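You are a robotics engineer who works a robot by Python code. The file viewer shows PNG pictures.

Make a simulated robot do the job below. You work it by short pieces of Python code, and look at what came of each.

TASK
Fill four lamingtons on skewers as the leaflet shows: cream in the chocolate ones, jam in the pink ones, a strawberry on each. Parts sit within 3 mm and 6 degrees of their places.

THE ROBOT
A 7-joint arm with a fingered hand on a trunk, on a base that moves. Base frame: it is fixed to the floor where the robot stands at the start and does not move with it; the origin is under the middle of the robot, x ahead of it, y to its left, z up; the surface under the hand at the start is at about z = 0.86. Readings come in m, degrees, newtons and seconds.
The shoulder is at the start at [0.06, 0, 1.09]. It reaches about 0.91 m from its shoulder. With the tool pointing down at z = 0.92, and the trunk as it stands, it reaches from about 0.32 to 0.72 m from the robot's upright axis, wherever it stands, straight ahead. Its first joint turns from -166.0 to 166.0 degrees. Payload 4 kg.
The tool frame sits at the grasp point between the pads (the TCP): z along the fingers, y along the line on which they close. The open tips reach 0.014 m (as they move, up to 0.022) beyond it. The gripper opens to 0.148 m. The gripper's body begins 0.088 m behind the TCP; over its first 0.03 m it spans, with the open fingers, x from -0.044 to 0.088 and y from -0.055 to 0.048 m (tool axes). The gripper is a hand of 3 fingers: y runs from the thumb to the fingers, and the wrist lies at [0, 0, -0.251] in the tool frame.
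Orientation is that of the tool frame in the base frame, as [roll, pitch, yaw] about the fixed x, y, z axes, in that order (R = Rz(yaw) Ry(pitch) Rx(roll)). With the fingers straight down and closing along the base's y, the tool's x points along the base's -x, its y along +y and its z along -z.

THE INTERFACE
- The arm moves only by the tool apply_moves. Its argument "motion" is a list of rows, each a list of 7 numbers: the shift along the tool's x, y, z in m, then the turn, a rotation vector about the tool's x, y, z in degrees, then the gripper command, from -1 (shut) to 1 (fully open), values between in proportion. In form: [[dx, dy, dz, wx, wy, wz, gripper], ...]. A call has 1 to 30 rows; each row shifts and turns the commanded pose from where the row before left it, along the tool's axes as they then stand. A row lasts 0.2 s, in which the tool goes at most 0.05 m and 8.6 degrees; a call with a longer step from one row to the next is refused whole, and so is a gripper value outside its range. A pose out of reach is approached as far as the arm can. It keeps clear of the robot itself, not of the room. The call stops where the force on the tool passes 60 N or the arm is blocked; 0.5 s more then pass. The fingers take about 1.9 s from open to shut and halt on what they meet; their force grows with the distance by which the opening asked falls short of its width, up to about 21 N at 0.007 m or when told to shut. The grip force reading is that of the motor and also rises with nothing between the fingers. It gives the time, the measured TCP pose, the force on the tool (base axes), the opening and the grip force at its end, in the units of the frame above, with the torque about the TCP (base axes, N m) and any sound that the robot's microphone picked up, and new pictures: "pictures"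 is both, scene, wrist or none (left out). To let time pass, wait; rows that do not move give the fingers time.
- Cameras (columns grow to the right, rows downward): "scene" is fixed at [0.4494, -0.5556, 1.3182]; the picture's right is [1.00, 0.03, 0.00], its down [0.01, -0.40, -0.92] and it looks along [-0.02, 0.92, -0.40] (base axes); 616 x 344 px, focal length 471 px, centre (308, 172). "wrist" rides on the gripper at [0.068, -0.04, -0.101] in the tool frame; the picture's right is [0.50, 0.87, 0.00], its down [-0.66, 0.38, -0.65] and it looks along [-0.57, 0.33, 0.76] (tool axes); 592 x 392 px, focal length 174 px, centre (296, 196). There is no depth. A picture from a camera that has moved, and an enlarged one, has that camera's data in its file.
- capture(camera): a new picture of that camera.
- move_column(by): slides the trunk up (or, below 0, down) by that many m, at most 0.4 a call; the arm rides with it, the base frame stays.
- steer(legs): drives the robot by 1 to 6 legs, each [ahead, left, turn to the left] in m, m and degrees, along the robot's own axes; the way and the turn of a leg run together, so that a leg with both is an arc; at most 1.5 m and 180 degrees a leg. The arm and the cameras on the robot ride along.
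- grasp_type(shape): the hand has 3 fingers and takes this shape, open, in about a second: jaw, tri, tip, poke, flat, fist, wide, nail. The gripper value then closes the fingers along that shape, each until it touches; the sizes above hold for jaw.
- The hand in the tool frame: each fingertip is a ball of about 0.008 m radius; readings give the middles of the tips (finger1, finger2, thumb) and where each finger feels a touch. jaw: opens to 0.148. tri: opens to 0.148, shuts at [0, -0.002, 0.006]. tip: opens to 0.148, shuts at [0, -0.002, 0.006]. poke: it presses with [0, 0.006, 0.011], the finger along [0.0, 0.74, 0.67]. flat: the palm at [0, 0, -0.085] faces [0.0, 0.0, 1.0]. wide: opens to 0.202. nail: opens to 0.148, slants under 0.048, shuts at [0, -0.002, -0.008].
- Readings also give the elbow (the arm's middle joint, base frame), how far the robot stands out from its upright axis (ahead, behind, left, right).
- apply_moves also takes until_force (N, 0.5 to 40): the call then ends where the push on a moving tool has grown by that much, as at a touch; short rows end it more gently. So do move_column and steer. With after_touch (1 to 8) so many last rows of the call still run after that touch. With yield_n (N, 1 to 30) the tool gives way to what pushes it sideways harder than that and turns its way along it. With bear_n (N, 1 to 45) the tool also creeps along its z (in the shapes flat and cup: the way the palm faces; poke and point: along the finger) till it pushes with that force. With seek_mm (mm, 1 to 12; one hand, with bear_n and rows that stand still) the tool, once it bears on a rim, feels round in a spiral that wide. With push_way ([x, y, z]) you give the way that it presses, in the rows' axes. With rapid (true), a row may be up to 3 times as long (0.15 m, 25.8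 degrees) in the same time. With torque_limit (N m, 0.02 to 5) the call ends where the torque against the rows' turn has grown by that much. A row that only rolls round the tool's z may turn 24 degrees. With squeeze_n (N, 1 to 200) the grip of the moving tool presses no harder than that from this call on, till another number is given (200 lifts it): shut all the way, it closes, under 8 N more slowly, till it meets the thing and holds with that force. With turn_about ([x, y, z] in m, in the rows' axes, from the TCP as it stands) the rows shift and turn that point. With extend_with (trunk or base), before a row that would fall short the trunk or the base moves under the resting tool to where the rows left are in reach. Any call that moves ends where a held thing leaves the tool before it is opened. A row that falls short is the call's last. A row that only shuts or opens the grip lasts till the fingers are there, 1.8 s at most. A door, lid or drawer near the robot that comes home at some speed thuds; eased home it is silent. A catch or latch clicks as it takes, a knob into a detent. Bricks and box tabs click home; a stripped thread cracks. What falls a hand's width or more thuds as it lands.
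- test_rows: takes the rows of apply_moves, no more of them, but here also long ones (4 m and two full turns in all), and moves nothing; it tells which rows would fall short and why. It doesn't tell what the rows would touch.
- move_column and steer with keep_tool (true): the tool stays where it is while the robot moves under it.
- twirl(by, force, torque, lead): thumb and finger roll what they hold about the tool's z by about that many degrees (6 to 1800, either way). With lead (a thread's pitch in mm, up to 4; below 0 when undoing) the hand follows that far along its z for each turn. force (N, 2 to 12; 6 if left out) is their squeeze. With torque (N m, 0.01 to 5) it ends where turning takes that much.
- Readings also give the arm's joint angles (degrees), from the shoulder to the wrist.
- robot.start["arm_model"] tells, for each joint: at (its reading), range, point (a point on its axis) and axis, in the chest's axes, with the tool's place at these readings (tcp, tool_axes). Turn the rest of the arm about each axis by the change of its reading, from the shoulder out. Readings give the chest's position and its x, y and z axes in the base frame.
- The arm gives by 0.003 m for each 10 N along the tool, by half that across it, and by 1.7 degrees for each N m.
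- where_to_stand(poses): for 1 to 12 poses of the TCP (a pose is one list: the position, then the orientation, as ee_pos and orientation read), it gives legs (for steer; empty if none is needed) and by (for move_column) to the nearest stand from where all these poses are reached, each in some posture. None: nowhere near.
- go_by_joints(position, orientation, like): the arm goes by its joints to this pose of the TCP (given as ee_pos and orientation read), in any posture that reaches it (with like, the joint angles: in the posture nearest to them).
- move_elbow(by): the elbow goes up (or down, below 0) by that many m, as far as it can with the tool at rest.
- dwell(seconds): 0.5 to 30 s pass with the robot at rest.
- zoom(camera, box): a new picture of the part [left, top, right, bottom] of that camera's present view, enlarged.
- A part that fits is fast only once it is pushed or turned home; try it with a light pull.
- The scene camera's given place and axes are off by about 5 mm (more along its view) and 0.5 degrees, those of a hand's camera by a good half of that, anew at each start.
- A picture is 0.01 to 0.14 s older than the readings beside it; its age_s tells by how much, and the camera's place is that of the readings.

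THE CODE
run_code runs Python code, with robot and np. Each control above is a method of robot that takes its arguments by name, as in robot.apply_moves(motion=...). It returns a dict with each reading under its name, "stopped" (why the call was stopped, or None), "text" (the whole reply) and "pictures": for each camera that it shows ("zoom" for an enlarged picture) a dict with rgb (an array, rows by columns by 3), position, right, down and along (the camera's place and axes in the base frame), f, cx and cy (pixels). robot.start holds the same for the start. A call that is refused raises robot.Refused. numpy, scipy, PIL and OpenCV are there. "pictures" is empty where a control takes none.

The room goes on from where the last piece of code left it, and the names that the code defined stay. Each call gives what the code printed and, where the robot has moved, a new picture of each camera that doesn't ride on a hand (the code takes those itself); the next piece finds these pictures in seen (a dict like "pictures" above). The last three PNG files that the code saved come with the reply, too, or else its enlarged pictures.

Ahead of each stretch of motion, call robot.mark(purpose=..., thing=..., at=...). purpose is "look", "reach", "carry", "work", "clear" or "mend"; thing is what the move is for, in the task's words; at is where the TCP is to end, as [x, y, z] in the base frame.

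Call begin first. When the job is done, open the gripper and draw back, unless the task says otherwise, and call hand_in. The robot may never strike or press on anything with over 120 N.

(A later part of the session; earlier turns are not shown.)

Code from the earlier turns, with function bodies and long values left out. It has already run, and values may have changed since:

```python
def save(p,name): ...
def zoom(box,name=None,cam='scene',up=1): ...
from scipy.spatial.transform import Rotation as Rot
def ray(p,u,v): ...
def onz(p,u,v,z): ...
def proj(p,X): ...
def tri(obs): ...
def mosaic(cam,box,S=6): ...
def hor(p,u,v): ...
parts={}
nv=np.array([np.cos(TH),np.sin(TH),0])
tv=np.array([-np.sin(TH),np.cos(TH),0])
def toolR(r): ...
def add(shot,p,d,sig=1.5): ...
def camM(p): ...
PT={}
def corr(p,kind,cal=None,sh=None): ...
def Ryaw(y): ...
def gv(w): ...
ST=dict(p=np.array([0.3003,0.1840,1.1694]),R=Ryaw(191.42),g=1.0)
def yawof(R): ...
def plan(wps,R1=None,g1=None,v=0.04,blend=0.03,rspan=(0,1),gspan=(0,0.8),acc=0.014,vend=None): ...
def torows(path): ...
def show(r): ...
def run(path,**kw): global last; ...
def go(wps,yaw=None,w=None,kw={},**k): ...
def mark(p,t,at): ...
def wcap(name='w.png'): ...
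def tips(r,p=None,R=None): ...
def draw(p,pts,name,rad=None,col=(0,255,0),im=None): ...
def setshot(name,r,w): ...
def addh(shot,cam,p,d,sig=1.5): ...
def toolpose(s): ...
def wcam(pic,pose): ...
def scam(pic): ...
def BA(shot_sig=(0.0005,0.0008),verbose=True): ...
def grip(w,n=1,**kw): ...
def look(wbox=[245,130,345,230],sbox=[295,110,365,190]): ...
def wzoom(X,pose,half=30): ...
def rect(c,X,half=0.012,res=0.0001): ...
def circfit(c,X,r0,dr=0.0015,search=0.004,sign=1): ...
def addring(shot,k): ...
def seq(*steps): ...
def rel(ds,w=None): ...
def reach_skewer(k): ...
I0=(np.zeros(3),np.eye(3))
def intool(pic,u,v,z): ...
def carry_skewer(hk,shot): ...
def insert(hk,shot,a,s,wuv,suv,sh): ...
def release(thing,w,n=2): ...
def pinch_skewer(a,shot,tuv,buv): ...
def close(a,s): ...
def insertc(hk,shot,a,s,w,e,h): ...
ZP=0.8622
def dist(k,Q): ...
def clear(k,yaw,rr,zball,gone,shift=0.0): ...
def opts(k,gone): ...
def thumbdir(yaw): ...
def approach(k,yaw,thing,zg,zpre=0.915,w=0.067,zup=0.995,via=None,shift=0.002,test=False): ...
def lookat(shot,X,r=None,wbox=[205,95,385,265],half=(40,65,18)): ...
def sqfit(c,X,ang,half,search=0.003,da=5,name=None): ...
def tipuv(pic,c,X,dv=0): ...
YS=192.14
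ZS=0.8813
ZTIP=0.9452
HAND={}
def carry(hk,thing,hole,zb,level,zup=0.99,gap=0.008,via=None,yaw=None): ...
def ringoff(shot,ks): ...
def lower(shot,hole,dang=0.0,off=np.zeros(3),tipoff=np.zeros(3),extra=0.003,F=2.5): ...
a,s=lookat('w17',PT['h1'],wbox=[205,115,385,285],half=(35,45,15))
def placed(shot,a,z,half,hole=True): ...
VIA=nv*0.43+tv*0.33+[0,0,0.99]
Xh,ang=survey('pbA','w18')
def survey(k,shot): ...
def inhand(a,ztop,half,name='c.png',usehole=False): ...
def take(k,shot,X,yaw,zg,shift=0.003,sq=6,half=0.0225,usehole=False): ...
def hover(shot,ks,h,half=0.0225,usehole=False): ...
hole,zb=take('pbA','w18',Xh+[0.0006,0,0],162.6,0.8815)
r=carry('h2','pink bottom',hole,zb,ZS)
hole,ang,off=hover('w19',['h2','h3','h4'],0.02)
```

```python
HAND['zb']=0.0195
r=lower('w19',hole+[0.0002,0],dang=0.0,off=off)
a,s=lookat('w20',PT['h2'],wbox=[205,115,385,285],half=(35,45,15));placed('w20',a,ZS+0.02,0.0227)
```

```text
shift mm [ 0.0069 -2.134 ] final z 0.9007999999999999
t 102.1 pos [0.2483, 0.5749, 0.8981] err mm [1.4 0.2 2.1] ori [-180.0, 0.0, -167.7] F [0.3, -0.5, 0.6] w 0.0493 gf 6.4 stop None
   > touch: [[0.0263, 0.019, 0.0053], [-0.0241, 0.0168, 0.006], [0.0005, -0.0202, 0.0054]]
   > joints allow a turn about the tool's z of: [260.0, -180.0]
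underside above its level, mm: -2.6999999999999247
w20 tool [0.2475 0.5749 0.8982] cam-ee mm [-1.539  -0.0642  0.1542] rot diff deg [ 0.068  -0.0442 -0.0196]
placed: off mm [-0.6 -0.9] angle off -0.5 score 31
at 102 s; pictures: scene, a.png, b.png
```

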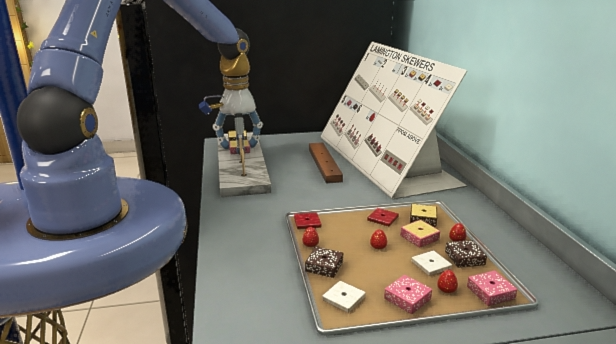

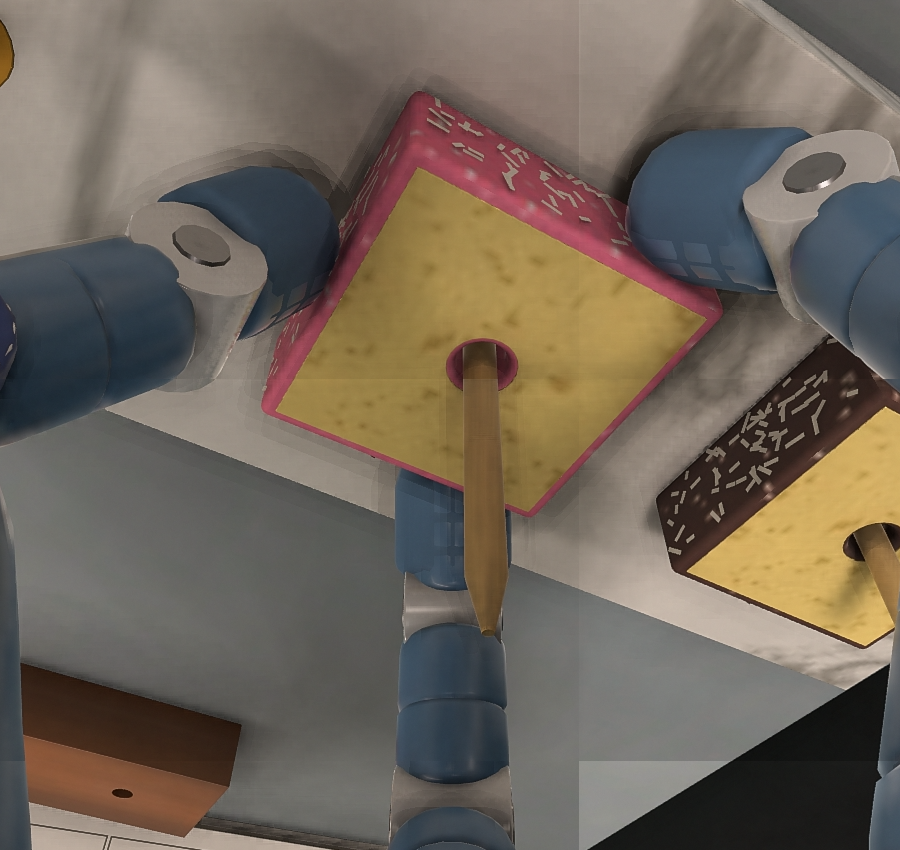

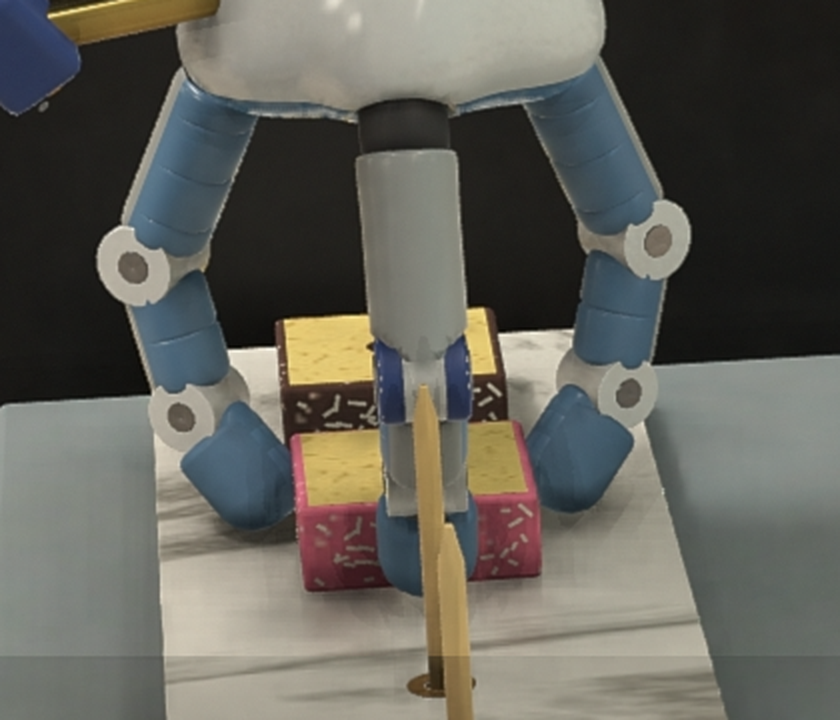

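```python
L1,L2,L4=PT['L1'],PT['L2'],PT['L4'];Lu=(L2-L1)/np.linalg.norm(L2-L1);Ln=np.cross(L2-L1,L4-L1);Ln/=np.linalg.norm(Ln);Ln*=np.sign(Ln[2]);Lv=np.cross(Ln,Lu);Lv*=np.sign(Lv[2])
def leafdist(X):
    d=X-L1;a=np.clip(d@Lu,-0.012,0.42);b=np.clip(d@Lv,-0.012,0.30);return np.linalg.norm(d-a*Lu-b*Lv)
def leafgap(path):
    B=[((0.075,-0.043,-0.108),0.024),((0,0,-0.11),0.058),((0,0,-0.18),0.04),((0,0,-0.251),0.05)]+[((0.06*np.cos(t),0.06*np.sin(t),z),0.014) for t in np.radians([30,150,270]) for z in(-0.045,-0.012)]
    return min(leafdist(p+R@np.array(c))-rr for p,R,g in path for c,rr in B)
def longplan(wps,dyaw,w,blend,k0=3,k1=1,n=None):
    """like plan, with a turn about the vertical of any size, spread over the rows"""
    need=int(np.ceil(abs(dyaw)/8.4))+1+k0+k1
    for v in np.arange(0.04,0.005,-0.0005):
        P=plan(wps,None,None if w is None else gv(w),v=v,blend=blend,gspan=(0.15,0.7))
        if len(P)>=need: break
    m=len(P)-k0-k1;ww=np.ones(m);ww[0]=ww[-1]=0.5;f=np.r_[np.zeros(k0),np.cumsum(ww)/ww.sum(),np.ones(k1)]
    return [(p,Rot.from_euler('z',dyaw*x,degrees=True).as_matrix()@ST['R'],g) for (p,R,g),x in zip(P,f)]
def letgo(w=0.066):
    mark('clear',HAND['thing'],ST['p']+[0,0,0.09]);r=run(rel([[0,0,0]],w=w))
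    assert 'touch' not in r or not any(t is not None for t in r['touch']);return r
letgo()
X=parts['cbB']['p']+thumbdir(-12.3)*0.001;p=ST['p']
path=longplan([[p[0],p[1],0.99],nv*0.47+tv*0.22+[0,0,0.99],[X[0],X[1],0.945],[X[0],X[1],0.917]],-12.3-yawof(ST['R']),0.066,[0.025,0.1,0.03])
print(len(path),leafgap(path),robot.test_rows(motion=torows(path[:30]))['text'])
print([ (np.round([q[0]@nv,q[0]@tv,q[0][2]],3).tolist(),round(yawof(q[1]))) for q in path])
```

```text
t 103.5 pos [0.2475, 0.5749, 0.898] err mm [0.6 0.2 2. ] ori [-180.0, 0.0, -167.7] F [-0.3, -0.8, -0.2] w 0.0666 gf 0.1 stop None
   > mean force: [0.04, -0.09, 0.2]
   > joints allow a turn about the tool's z of: [260.0, -180.0]
30 0.031757342082827655 every row is in reach
fingertips at the last pose, as now bent (base frame): [[0.685, 0.23, 0.913], [0.615, 0.246, 0.913], [0.662, 0.298, 0.913]]
[([0.359, 0.512, 0.904], 192), ([0.359, 0.512, 0.926], 192), ([0.359, 0.512, 0.949], 192), ([0.359, 0.512, 0.972], 188), ([0.365, 0.498, 0.989], 180), ([0.373, 0.477, 0.99], 172), ([0.381, 0.455, 0.99], 164), ([0.389, 0.433, 0.99], 155), ([0.397, 0.412, 0.99], 147), ([0.406, 0.39, 0.99], 139), ([0.414, 0.368, 0.99], 131), ([0.422, 0.347, 0.99], 123), ([0.43, 0.325, 0.99], 114), ([0.439, 0.303, 0.99], 106), ([0.449, 0.282, 0.989], 98), ([0.461, 0.263, 0.988], 90), ([0.474, 0.244, 0.987], 82), ([0.49, 0.227, 0.985], 74), ([0.507, 0.212, 0.982], 65), ([0.526, 0.198, 0.978], 57), ([0.545, 0.187, 0.975], 49), ([0.566, 0.177, 0.971], 41), ([0.587, 0.168, 0.966], 33), ([0.608, 0.158, 0.962], 24), ([0.628, 0.149, 0.958], 16), ([0.649, 0.139, 0.954], 8), ([0.67, 0.13, 0.949], 360), ([0.689, 0.122, 0.94], 352), ([0.692, 0.12, 0.923], 348), ([0.692, 0.12, 0.917], 348)]
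at 103 s; pictures: scene
```

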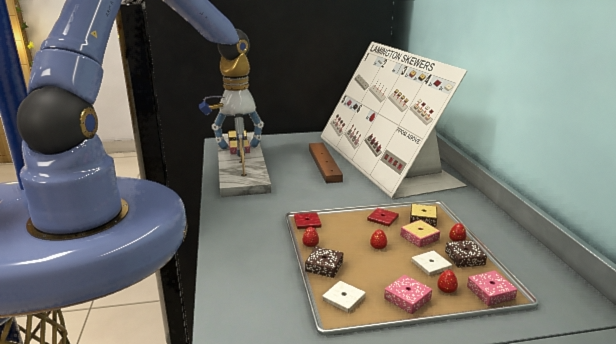

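```python
mark('reach','chocolate bottom',[X[0],X[1],0.8815]);r=run(path);print(r['joint angles'])
Xh,ang=survey('cbB','w21')
```

```text
t 109.8 pos [0.6534, 0.2588, 0.9182] err mm [ 0.2 -0.4  1.2] ori [179.7, 0.1, -12.4] F [0.3, -1.1, -0.1] w 0.066 gf 0.0 stop None
   > joints allow a turn about the tool's z of: [80.0, -280.0]
[-19.8, 69.6, -60.1, 49.9, 54.9, 82.4, 91.6]
w21 tool [0.6532 0.2585 0.9184] cam-ee mm [-0.4379 -0.6113  0.3957] rot diff deg [ 0.1141 -0.0122  0.0971]
hole [0.6531 0.2591 0.8823] d mm [0.1482 0.9149] r 0.0052 sc 56 | square [0. 0.] ang -12.3 was -12.3 sc 35
at 110 s; pictures: scene, a.png, b.png, c.png
```

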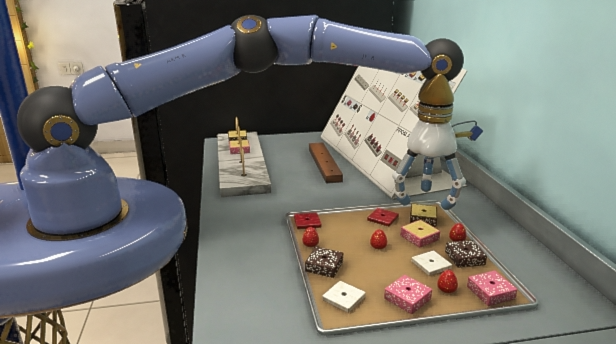

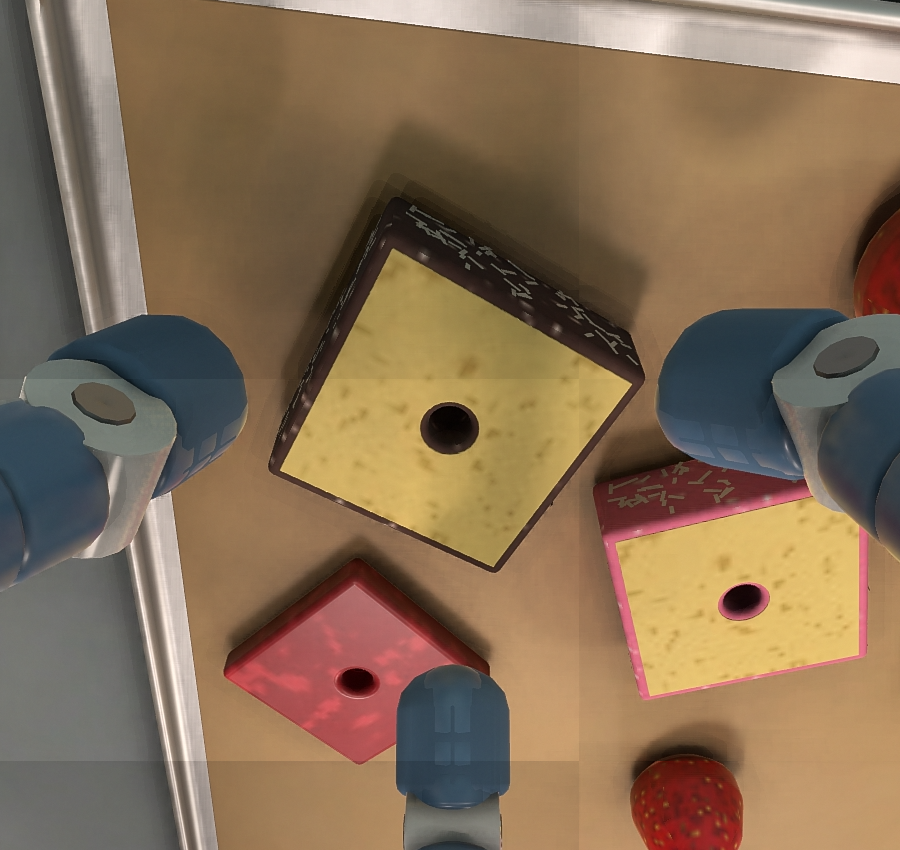

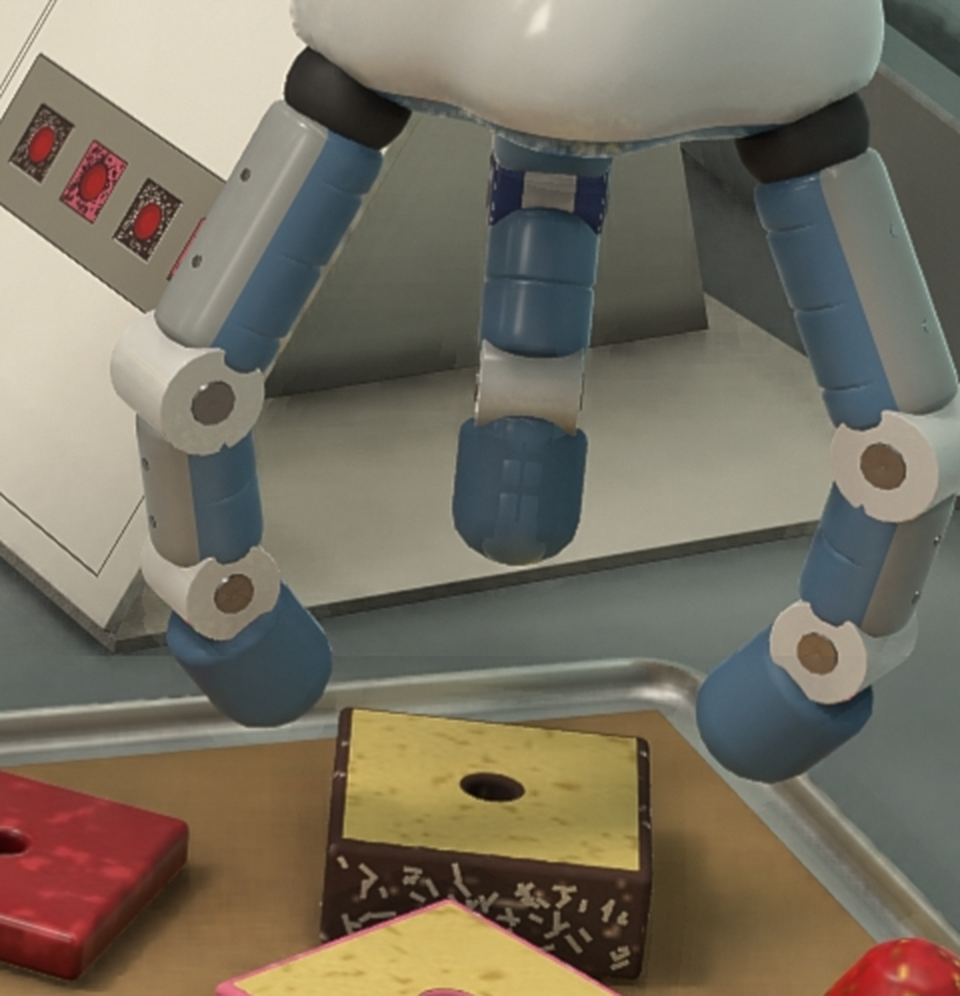

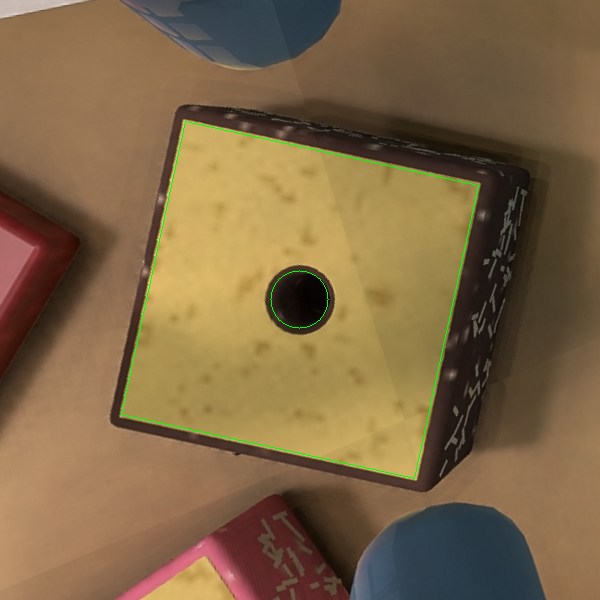

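```python
def carrylong(hk,thing,hole,zb,level,dyaw,via,zup=0.99,gap=0.008):
    R=Ryaw(YS);X=PT[hk]-R@np.r_[hole,0];p=ST['p'].copy();HAND.update(hole=np.array(hole),zb=zb,level=level,hk=hk,thing=thing)
    zh=ZTIP+gap+zb;zc=max(zh+0.014,zup);mark('carry',thing,[X[0],X[1],level+zb])
    path=longplan([[p[0],p[1],0.945],via,[X[0],X[1],zc],[X[0],X[1],zh]],dyaw,None,[0.025,0.1,0.012],k0=3,k1=1)
    t=robot.test_rows(motion=torows(path[:30]))['text'];print(len(path),'leaflet gap',leafgap(path),[round(q[0][2],3) for q in path[:5]]);assert 'every row is in reach' in t,t
    assert leafgap(path)>0.02
    r=run(path);assert not r['stopped'];return r
hole,zb=take('cbB','w21',Xh,-12.3,0.8815,shift=0.002)
r=carrylong('h3','chocolate bottom',hole+[0,0.0008],zb,ZS,YS+12.3,nv*0.48+tv*0.20+[0,0,0.985])
hole,ang,off=hover('w22',['h3','h4'],0.02)
```

```text
t 111.8 pos [0.6538, 0.2614, 0.8826] err mm [0.2 0.3 1.1] ori [179.8, 0.0, -12.3] F [-0.2, 0.8, 0.4] w 0.066 gf 0.0 stop None
   > joints allow a turn about the tool's z of: [80.0, -280.0]
t 113.5 pos [0.6539, 0.2616, 0.8829] err mm [0.3 0.5 1.4] ori [179.7, 0.0, -12.3] F [0.2, 0.1, -0.5] w 0.0482 gf 6.0 stop None
   > mean force: [-0.12, -0.04, 0.19]
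   > touch: [[0.0253, 0.017, 0.006], [-0.0247, 0.0164, 0.0057], [0.0002, -0.0212, 0.0046]]
   > joints allow a turn about the tool's z of: [80.0, -280.0]
w21g tool [0.6533 0.2618 0.8823] cam-ee mm [-1.1709  0.4071 -1.1349] rot diff deg [0.1764 0.1435 0.0473]
in hand: hole [0.0246 4.1577] r 0.0052 sc 48 square [0.0246 4.1577] ang 0.5 sc 35
30 leaflet gap 0.02858879281808395 [np.float64(0.89), np.float64(0.909), np.float64(0.929), np.float64(0.944), np.float64(0.95)]
t 119.9 pos [0.2625, 0.4953, 0.9734] err mm [-0.7 -0.6  0.5] ori [-179.9, 0.1, -167.9] F [0.4, -0.3, -0.1] w 0.0473 gf 5.9 stop None
   > touch: [[0.0263, 0.0177, 0.0069], [-0.0242, 0.0165, 0.0053], [-0.0003, -0.019, 0.0046]]
   > joints allow a turn about the tool's z of: [270.0, -130.0]
w22 tool [0.2631 0.4953 0.9731] cam-ee mm [ 1.1226 -0.0586 -0.5318] rot diff deg [ 0.075  -0.1607  0.0574]
in hand: hole [0.3989 5.2492] r 0.0052 sc 57 square [0.3989 5.2492] ang 0.5 sc 34
  ring h3 [-0.0609 -0.9197  0.    ] 28
  ring h4 [-0.1332 -0.6529  0.    ] 53
at 120 s; pictures: scene, a.png, b.png, c.png
```

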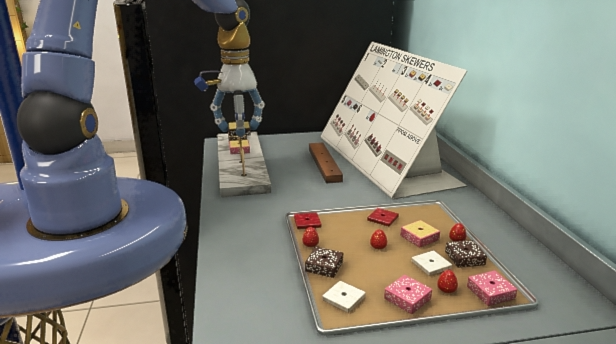

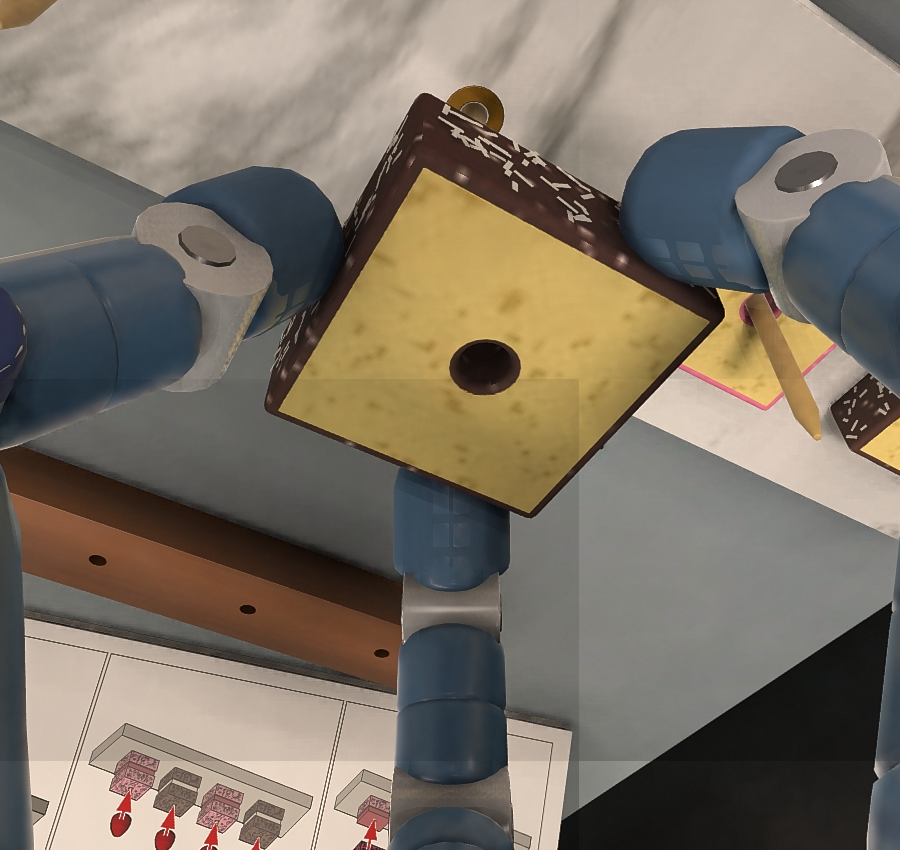

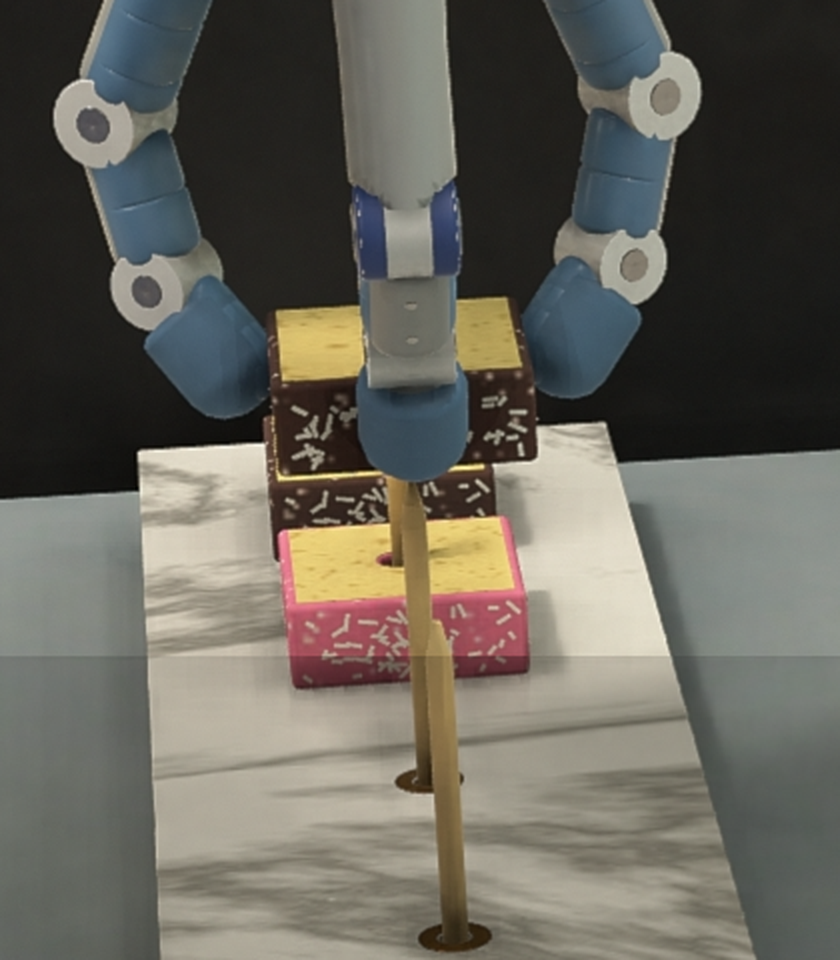

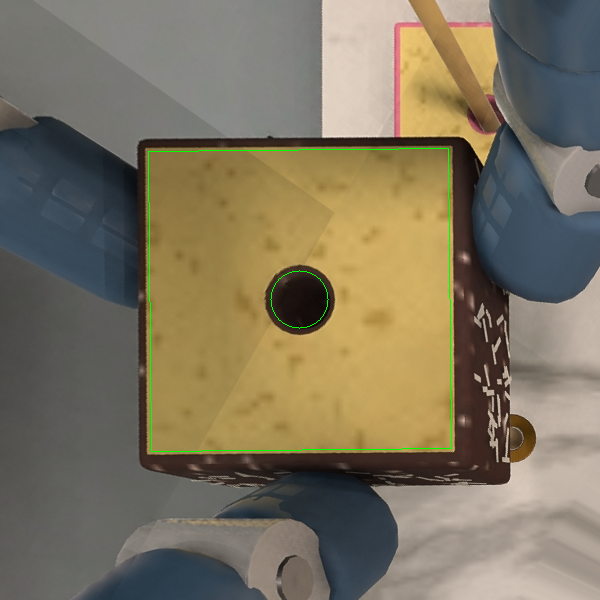

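```python
def setdown(shot,hole,off,h,half,dang=0.0,w=0.066,extra=0.003):
    r=lower(shot,hole,dang=dang,off=off,extra=extra)
    assert r['ee_pos'][2]-(HAND['level']+HAND['zb'])<0.0025,'not seated'
    a=mosaic('wrist',[240,115,365,235],S=5);setshot(shot+'d',r,a);placed(shot+'d',a,HAND['level']+h,half)
    return letgo(w)
setdown('w22',hole,off,0.02,0.0227)
r=approach('pbB',124.9,'pink bottom',0.8815,zpre=0.917,w=0.066,zup=0.99,via=nv*0.45+tv*0.28+[0,0,0.99],shift=0.003)
Xh,ang=survey('pbB','w23')
```

```text
shift mm [ 0.4193 -0.3668] final z 0.9010162703296828
t 124.5 pos [0.2645, 0.4966, 0.8989] err mm [0. 0. 0.] ori [180.0, 0.1, -168.0] F [0.3, -0.9, -0.1] w 0.0474 gf 5.6 stop stopped in row 20: the force on the tool changed by as much as was asked; the commanded pose now lies on the row's line, as far along as the tool got
   > touch: [[0.0267, 0.0173, 0.006], [-0.0246, 0.0166, 0.006], [-0.0003, -0.0185, 0.0047]]
   > joints allow a turn about the tool's z of: [270.0, -180.0]
   > stopped in row 20: the force on the tool changed by as much as was asked; the commanded pose now lies on the row's line, as far along as the tool got
underside above its level, mm: -2.1162703296827567
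w22d tool [0.2644 0.496  0.899 ] cam-ee mm [-0.1322 -1.1951  0.1696] rot diff deg [ 0.0838 -0.0216  0.0305]
placed: off mm [-0.3 -0.3] angle off -0.5 score 34
t 125.9 pos [0.2645, 0.4966, 0.8988] err mm [ 0.   0.  -0.1] ori [180.0, 0.1, -168.0] F [-0.1, -0.6, 0.7] w 0.0667 gf 0.0 stop None
   > mean force: [0.07, 0.05, 0.28]
   > joints allow a turn about the tool's z of: [270.0, -180.0]
18 every row is in reach
fingertips at the last pose, as now bent (base frame): [[0.626, 0.226, 0.911], [0.667, 0.167, 0.911], [0.596, 0.161, 0.911]]
t 130.0 pos [0.6302, 0.1849, 0.9169] err mm [-0.3 -1.4 -0.1] ori [-179.9, 0.0, 125.1] F [0.5, -0.4, -0.3] w 0.0666 gf 0.0 stop None
   > joints allow a turn about the tool's z of: [230.0, -160.0]
[[0.0361, 0.0212, 0.0066], [-0.0361, 0.0215, 0.0069], [0.0002, -0.0408, 0.0062]] [-12.8, 57.9, -42.3, 64.3, 37.1, 70.6, -50.8]
w23 tool [0.6301 0.1851 0.9172] cam-ee mm [-0.1975  0.4279  0.5784] rot diff deg [-0.1034 -0.1871 -0.0784]
hole [0.6319 0.1883 0.8824] d mm [-1.0962  0.3584] r 0.0039 sc 42 | square [ 0.6 -0.3] ang 34.4 was 34.9 sc 35
at 130 s; pictures: scene, a.png, b.png, c.png
```

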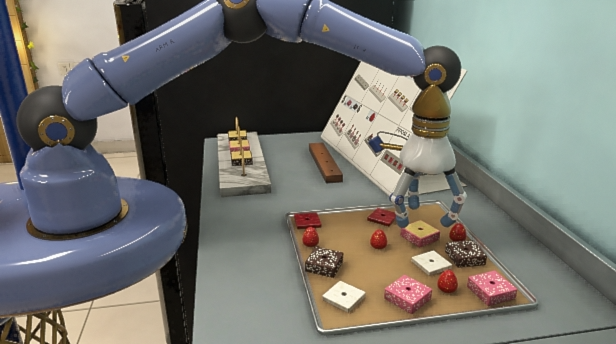

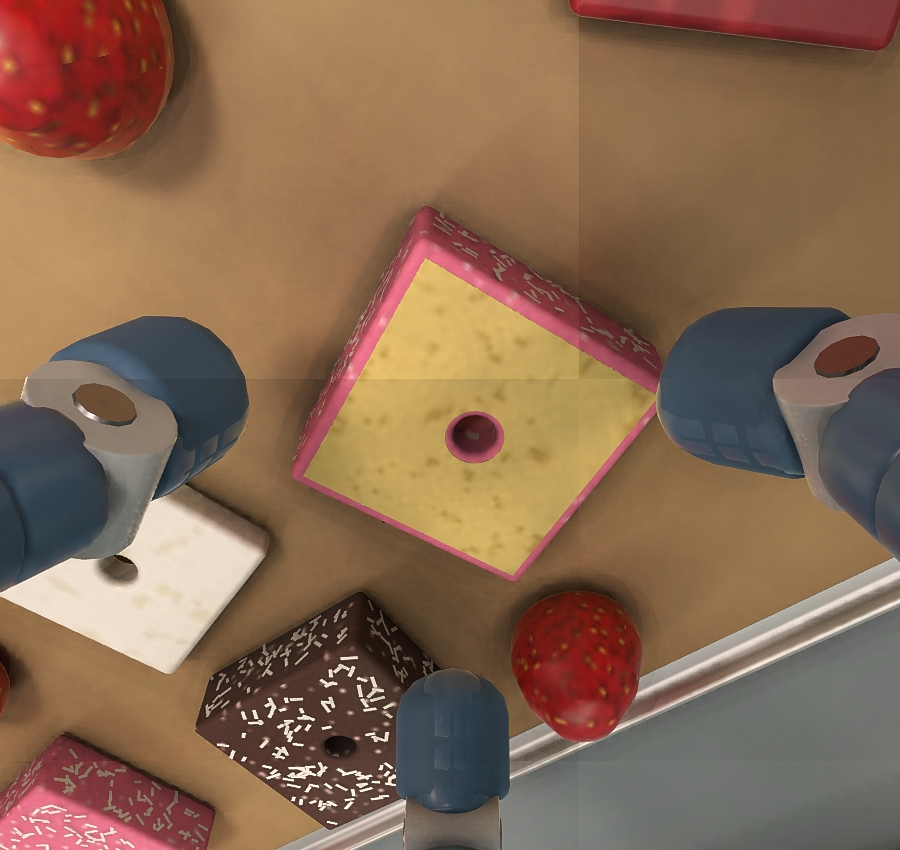

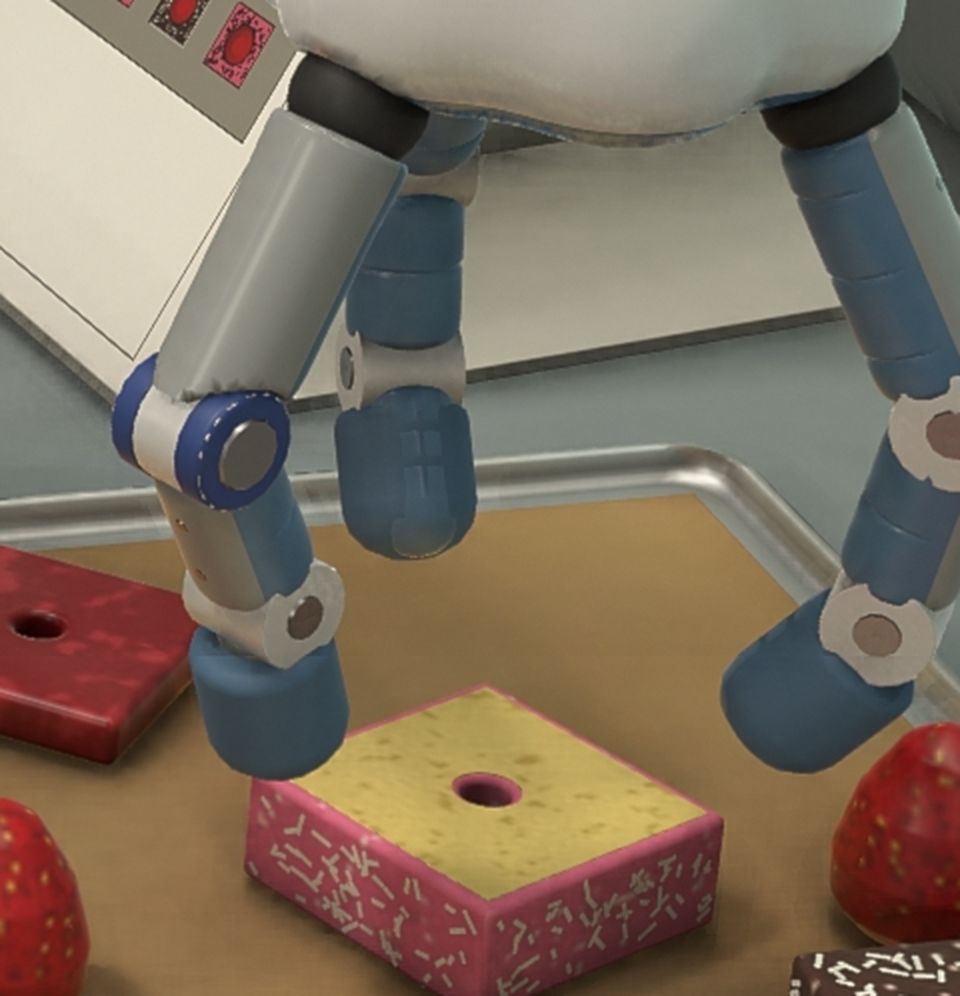

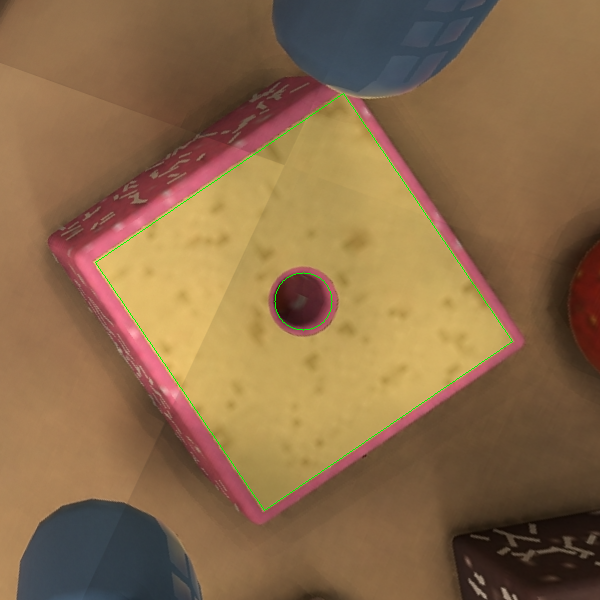

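```python
ZS=0.8803
hole,zb=take('pbB','w23',Xh,124.4,0.8815,shift=0.003)
r=carry('h4','pink bottom',hole+[0,0.0008],zb,ZS)
hole,ang,off=hover('w24',['h4'],0.02)
```

```text
t 132.1 pos [0.6299, 0.185, 0.881] err mm [-0.1 -1.3 -0.5] ori [-179.8, 0.1, 124.4] F [0.2, 0.4, 0.4] w 0.0666 gf 0.0 stop None
   > joints allow a turn about the tool's z of: [230.0, -160.0]
t 133.6 pos [0.6301, 0.185, 0.8812] err mm [ 0.1 -1.3 -0.3] ori [-179.8, 0.1, 124.4] F [-0.4, 0.7, -0.7] w 0.0474 gf 6.1 stop None
   > mean force: [0.01, 0.11, 0.06]
   > touch: [[0.0227, 0.0169, 0.0056], [-0.0257, 0.0173, 0.0061], [-0.0002, -0.0197, 0.0045]]
   > joints allow a turn about the tool's z of: [230.0, -160.0]
w23g tool [0.6299 0.1855 0.8817] cam-ee mm [-0.4999  0.9269  1.0971] rot diff deg [ 0.0163 -0.1924  0.0991]
in hand: hole [-0.3115  4.3892] r 0.004 sc 40 square [-0.9115  4.6892] ang -0.5 sc 35
t 137.7 pos [0.2801, 0.4175, 0.9719] err mm [ 0.8  0.6 -0.7] ori [-179.9, -0.2, -167.8] F [-0.2, -0.3, -0.5] w 0.0479 gf 6.8 stop None
   > touch: [[0.0246, 0.016, 0.0054], [-0.0251, 0.017, 0.0048], [0.0005, -0.0184, 0.005]]
   > joints allow a turn about the tool's z of: [290.0, -110.0]
w24 tool [0.2794 0.4181 0.9718] cam-ee mm [-1.3219  1.2817 -0.1797] rot diff deg [ 0.1059 -0.1544 -0.0952]
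in hand: hole [-0.655   5.2301] r 0.004 sc 38 square [-0.955   5.5301] ang -1.0 sc 21
  ring h4 [-0.1887  0.4984  0.    ] 39
at 138 s; pictures: scene, a.png, b.png, c.png
```

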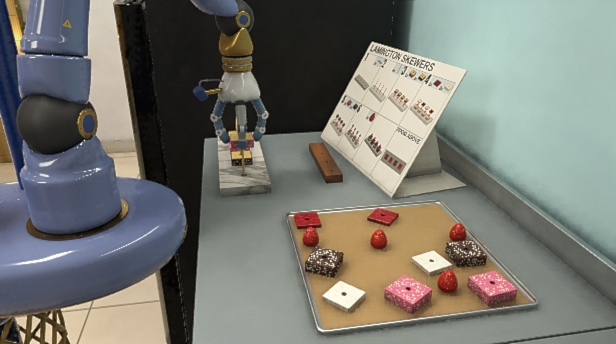

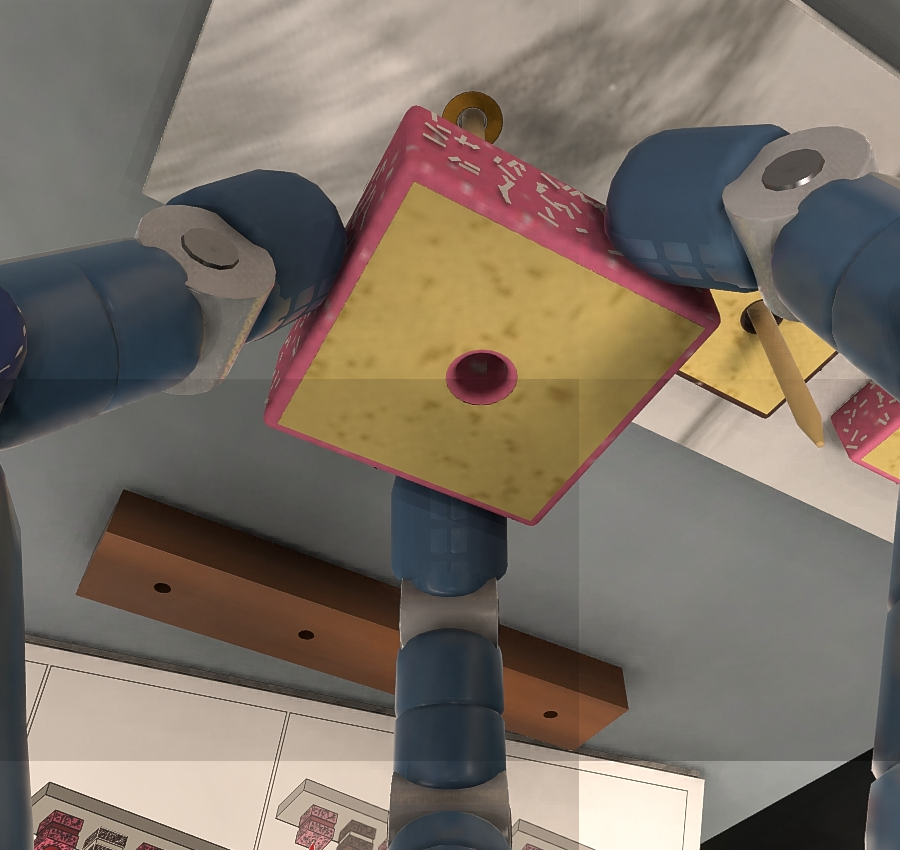

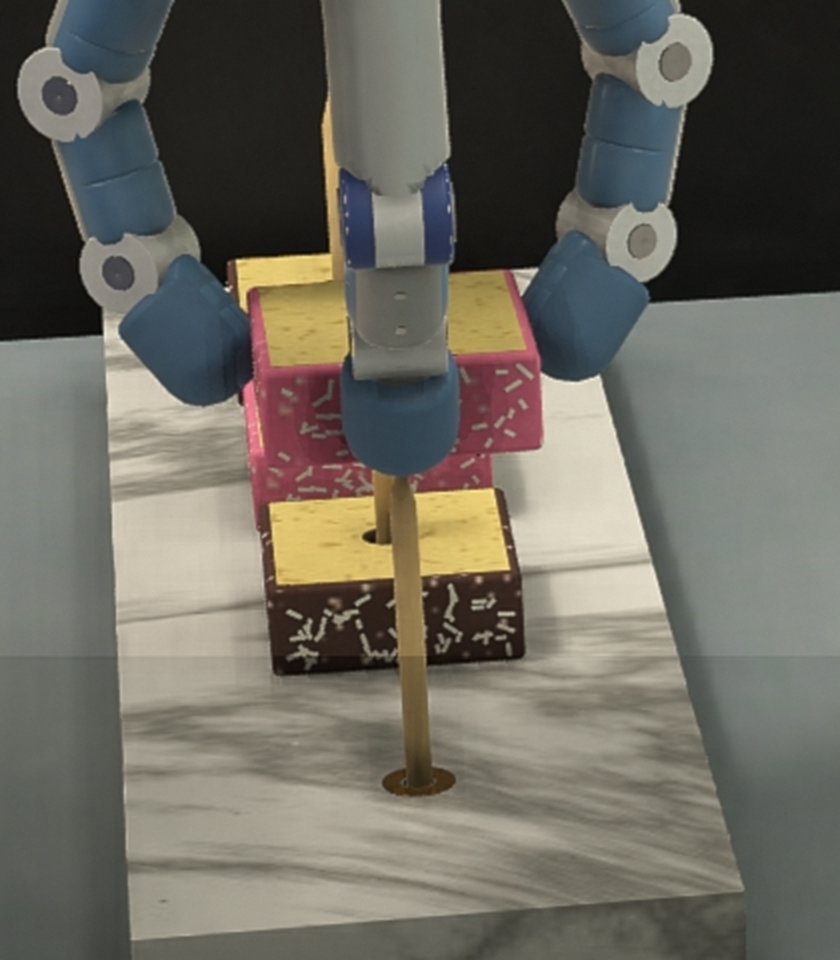

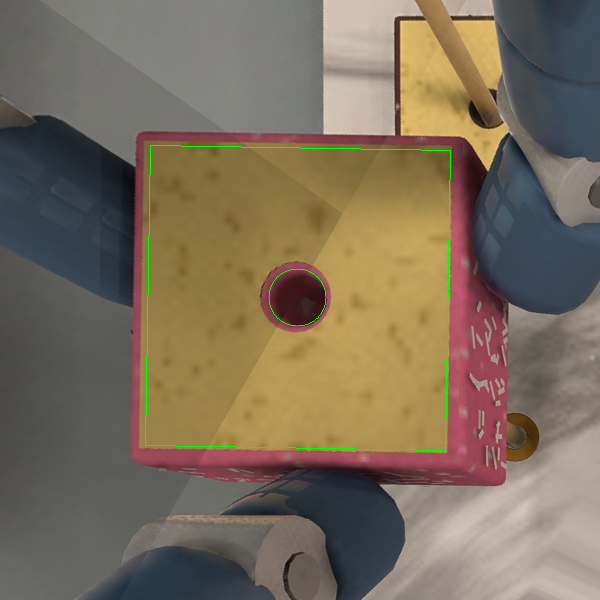

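```python
setdown('w24',hole,off,0.02,0.0227,dang=-0.3)
r=approach('crB',118.0,'cream filling',0.877,zpre=0.912,w=0.063,zup=0.985,via=nv*0.47+tv*0.22+[0,0,0.985],shift=0.003)
Xh,ang=survey('crB','w25')
```

```text
shift mm [-0.419  -0.7832] final z 0.8997242712832411
t 142.3 pos [0.278, 0.4172, 0.8974] err mm [0. 0. 0.] ori [-179.9, -0.1, -167.9] F [-0.8, -0.7, 0.8] w 0.0474 gf 6.2 stop stopped in row 20: the force on the tool changed by as much as was asked; the commanded pose now lies on the row's line, as far along as the tool got
   > touch: [[0.0247, 0.0165, 0.0049], [-0.0262, 0.0165, 0.0052], [0.0001, -0.0193, 0.0047]]
   > joints allow a turn about the tool's z of: [290.0, -180.0]
   > stopped in row 20: the force on the tool changed by as much as was asked; the commanded pose now lies on the row's line, as far along as the tool got
underside above its level, mm: -2.324271283241086
w24d tool [0.2786 0.4167 0.8977] cam-ee mm [ 1.2816 -0.9046  0.5874] rot diff deg [ 0.1228 -0.037   0.0297]
placed: off mm [-1.2 -0.9] angle off 0.0 score 33
t 143.7 pos [0.278, 0.4171, 0.8969] err mm [ 0.  -0.1 -0.5] ori [-179.9, -0.2, -167.8] F [-0.2, -0.2, 0.1] w 0.0674 gf 0.1 stop None
   > mean force: [-0.06, 0.0, 0.59]
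   > joints allow a turn about the tool's z of: [290.0, -180.0]
18 every row is in reach
fingertips at the last pose, as now bent (base frame): [[0.633, 0.141, 0.907], [0.667, 0.077, 0.906], [0.595, 0.08, 0.906]]
t 147.8 pos [0.6313, 0.0983, 0.9123] err mm [-1.5 -3.   0.3] ori [-179.8, -0.3, 117.8] F [0.8, -0.7, -0.7] w 0.0644 gf 0.1 stop None
   > joints allow a turn about the tool's z of: [230.0, -160.0]
[[0.0332, 0.0203, 0.0061], [-0.0345, 0.02, 0.0063], [0.0005, -0.0404, 0.0054]] [-4.7, 59.2, -43.5, 63.4, 38.8, 71.1, -52.5]
w25 tool [0.6312 0.0994 0.9127] cam-ee mm [-0.1943  2.1528  0.7788] rot diff deg [-0.0517 -0.2662  0.1127]
hole [0.6341 0.103  0.8719] d mm [-1.3067  0.286 ] r 0.0039 sc 51 | square [ 0.  -0.3] ang 27.5 was 28.0 sc 32
at 148 s; pictures: scene, a.png, b.png, c.png
```

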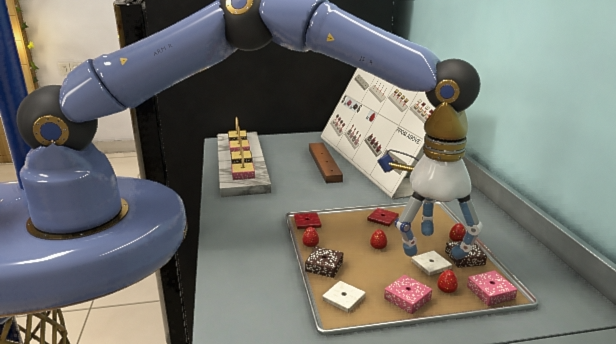

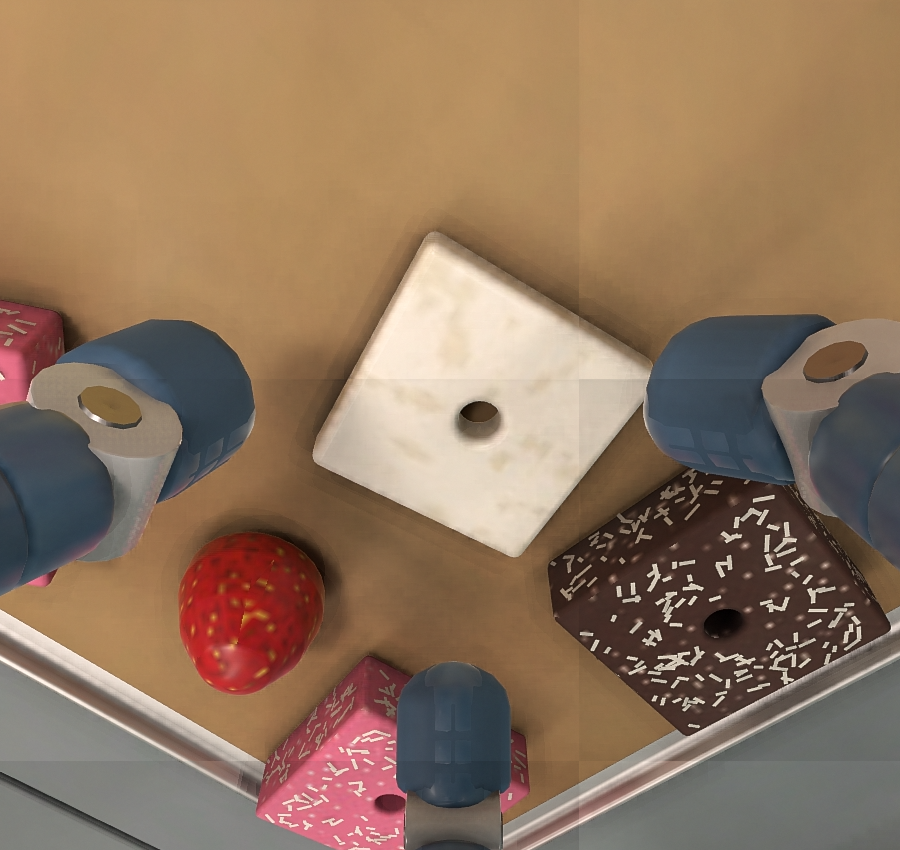

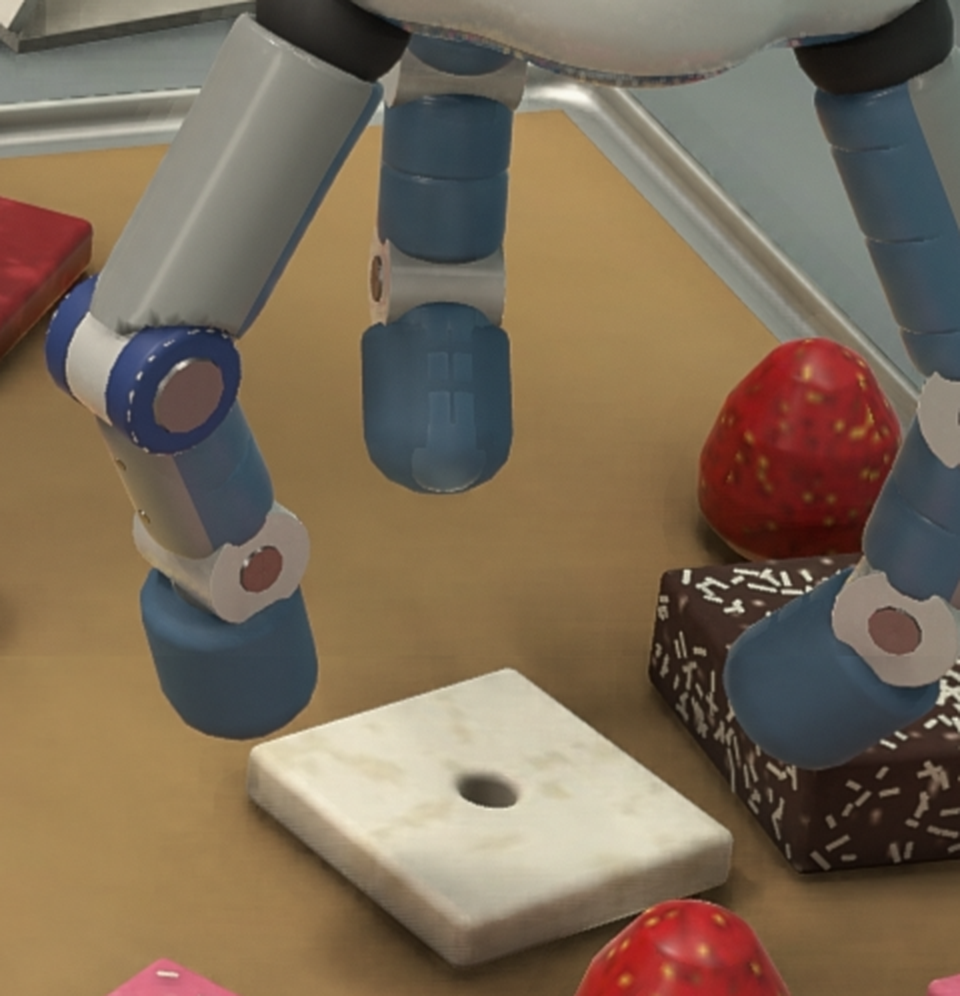

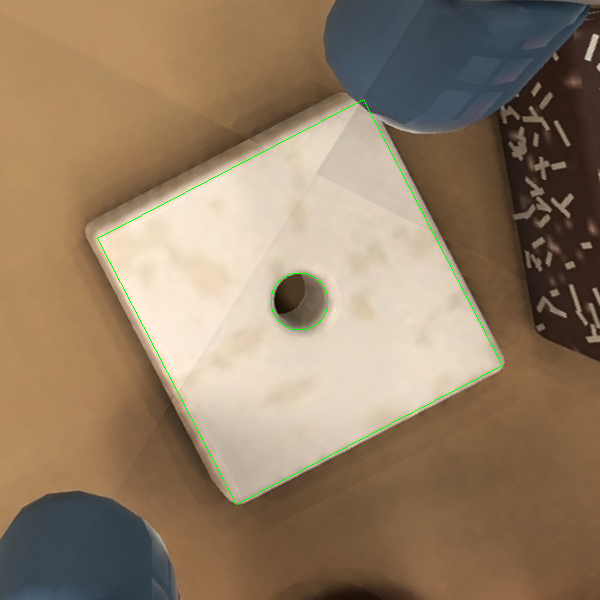

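```python
ST['p']=toolpose('w25')[0].copy();X=Xh+[0.0005,-0.0003,0]+thumbdir(117.5)*0.003;R=Ryaw(117.5)
zs=[0.909,0.904,0.899,0.894,0.889,0.884,0.881,0.879,0.878,0.877,0.876,0.875,0.874,0.873,0.872]
r=run([(np.r_[X[:2],z],R,ST['g']) for z in zs],until_force=2.0)
a,s=lookat('w26',parts['crB']['p'],wbox=[205,115,385,285],half=(40,45,25));print(r['fingertips'])
```

```text
t 150.3 pos [0.6315, 0.1018, 0.8781] err mm [0. 0. 0.] ori [-179.9, -0.2, 117.5] F [0.0, -0.1, 0.7] w 0.0644 gf 0.0 stop stopped in row 10: the force on the tool changed by as much as was asked; the commanded pose now lies on the row's line, as far along as the tool got
   > touch: [-, [-0.0353, 0.0188, 0.0145], -]
   > joints allow a turn about the tool's z of: [230.0, -160.0]
   > stopped in row 10: the force on the tool changed by as much as was asked; the commanded pose now lies on the row's line, as far along as the tool got
w26 tool [0.632  0.1018 0.8795] cam-ee mm [1.068  0.0339 2.7698] rot diff deg [-0.0721 -0.2594 -0.0225]
[[0.0332, 0.0203, 0.0061], [-0.0345, 0.02, 0.0063], [0.0005, -0.0404, 0.0054]]
at 150 s; pictures: scene, a.png, b.png
```

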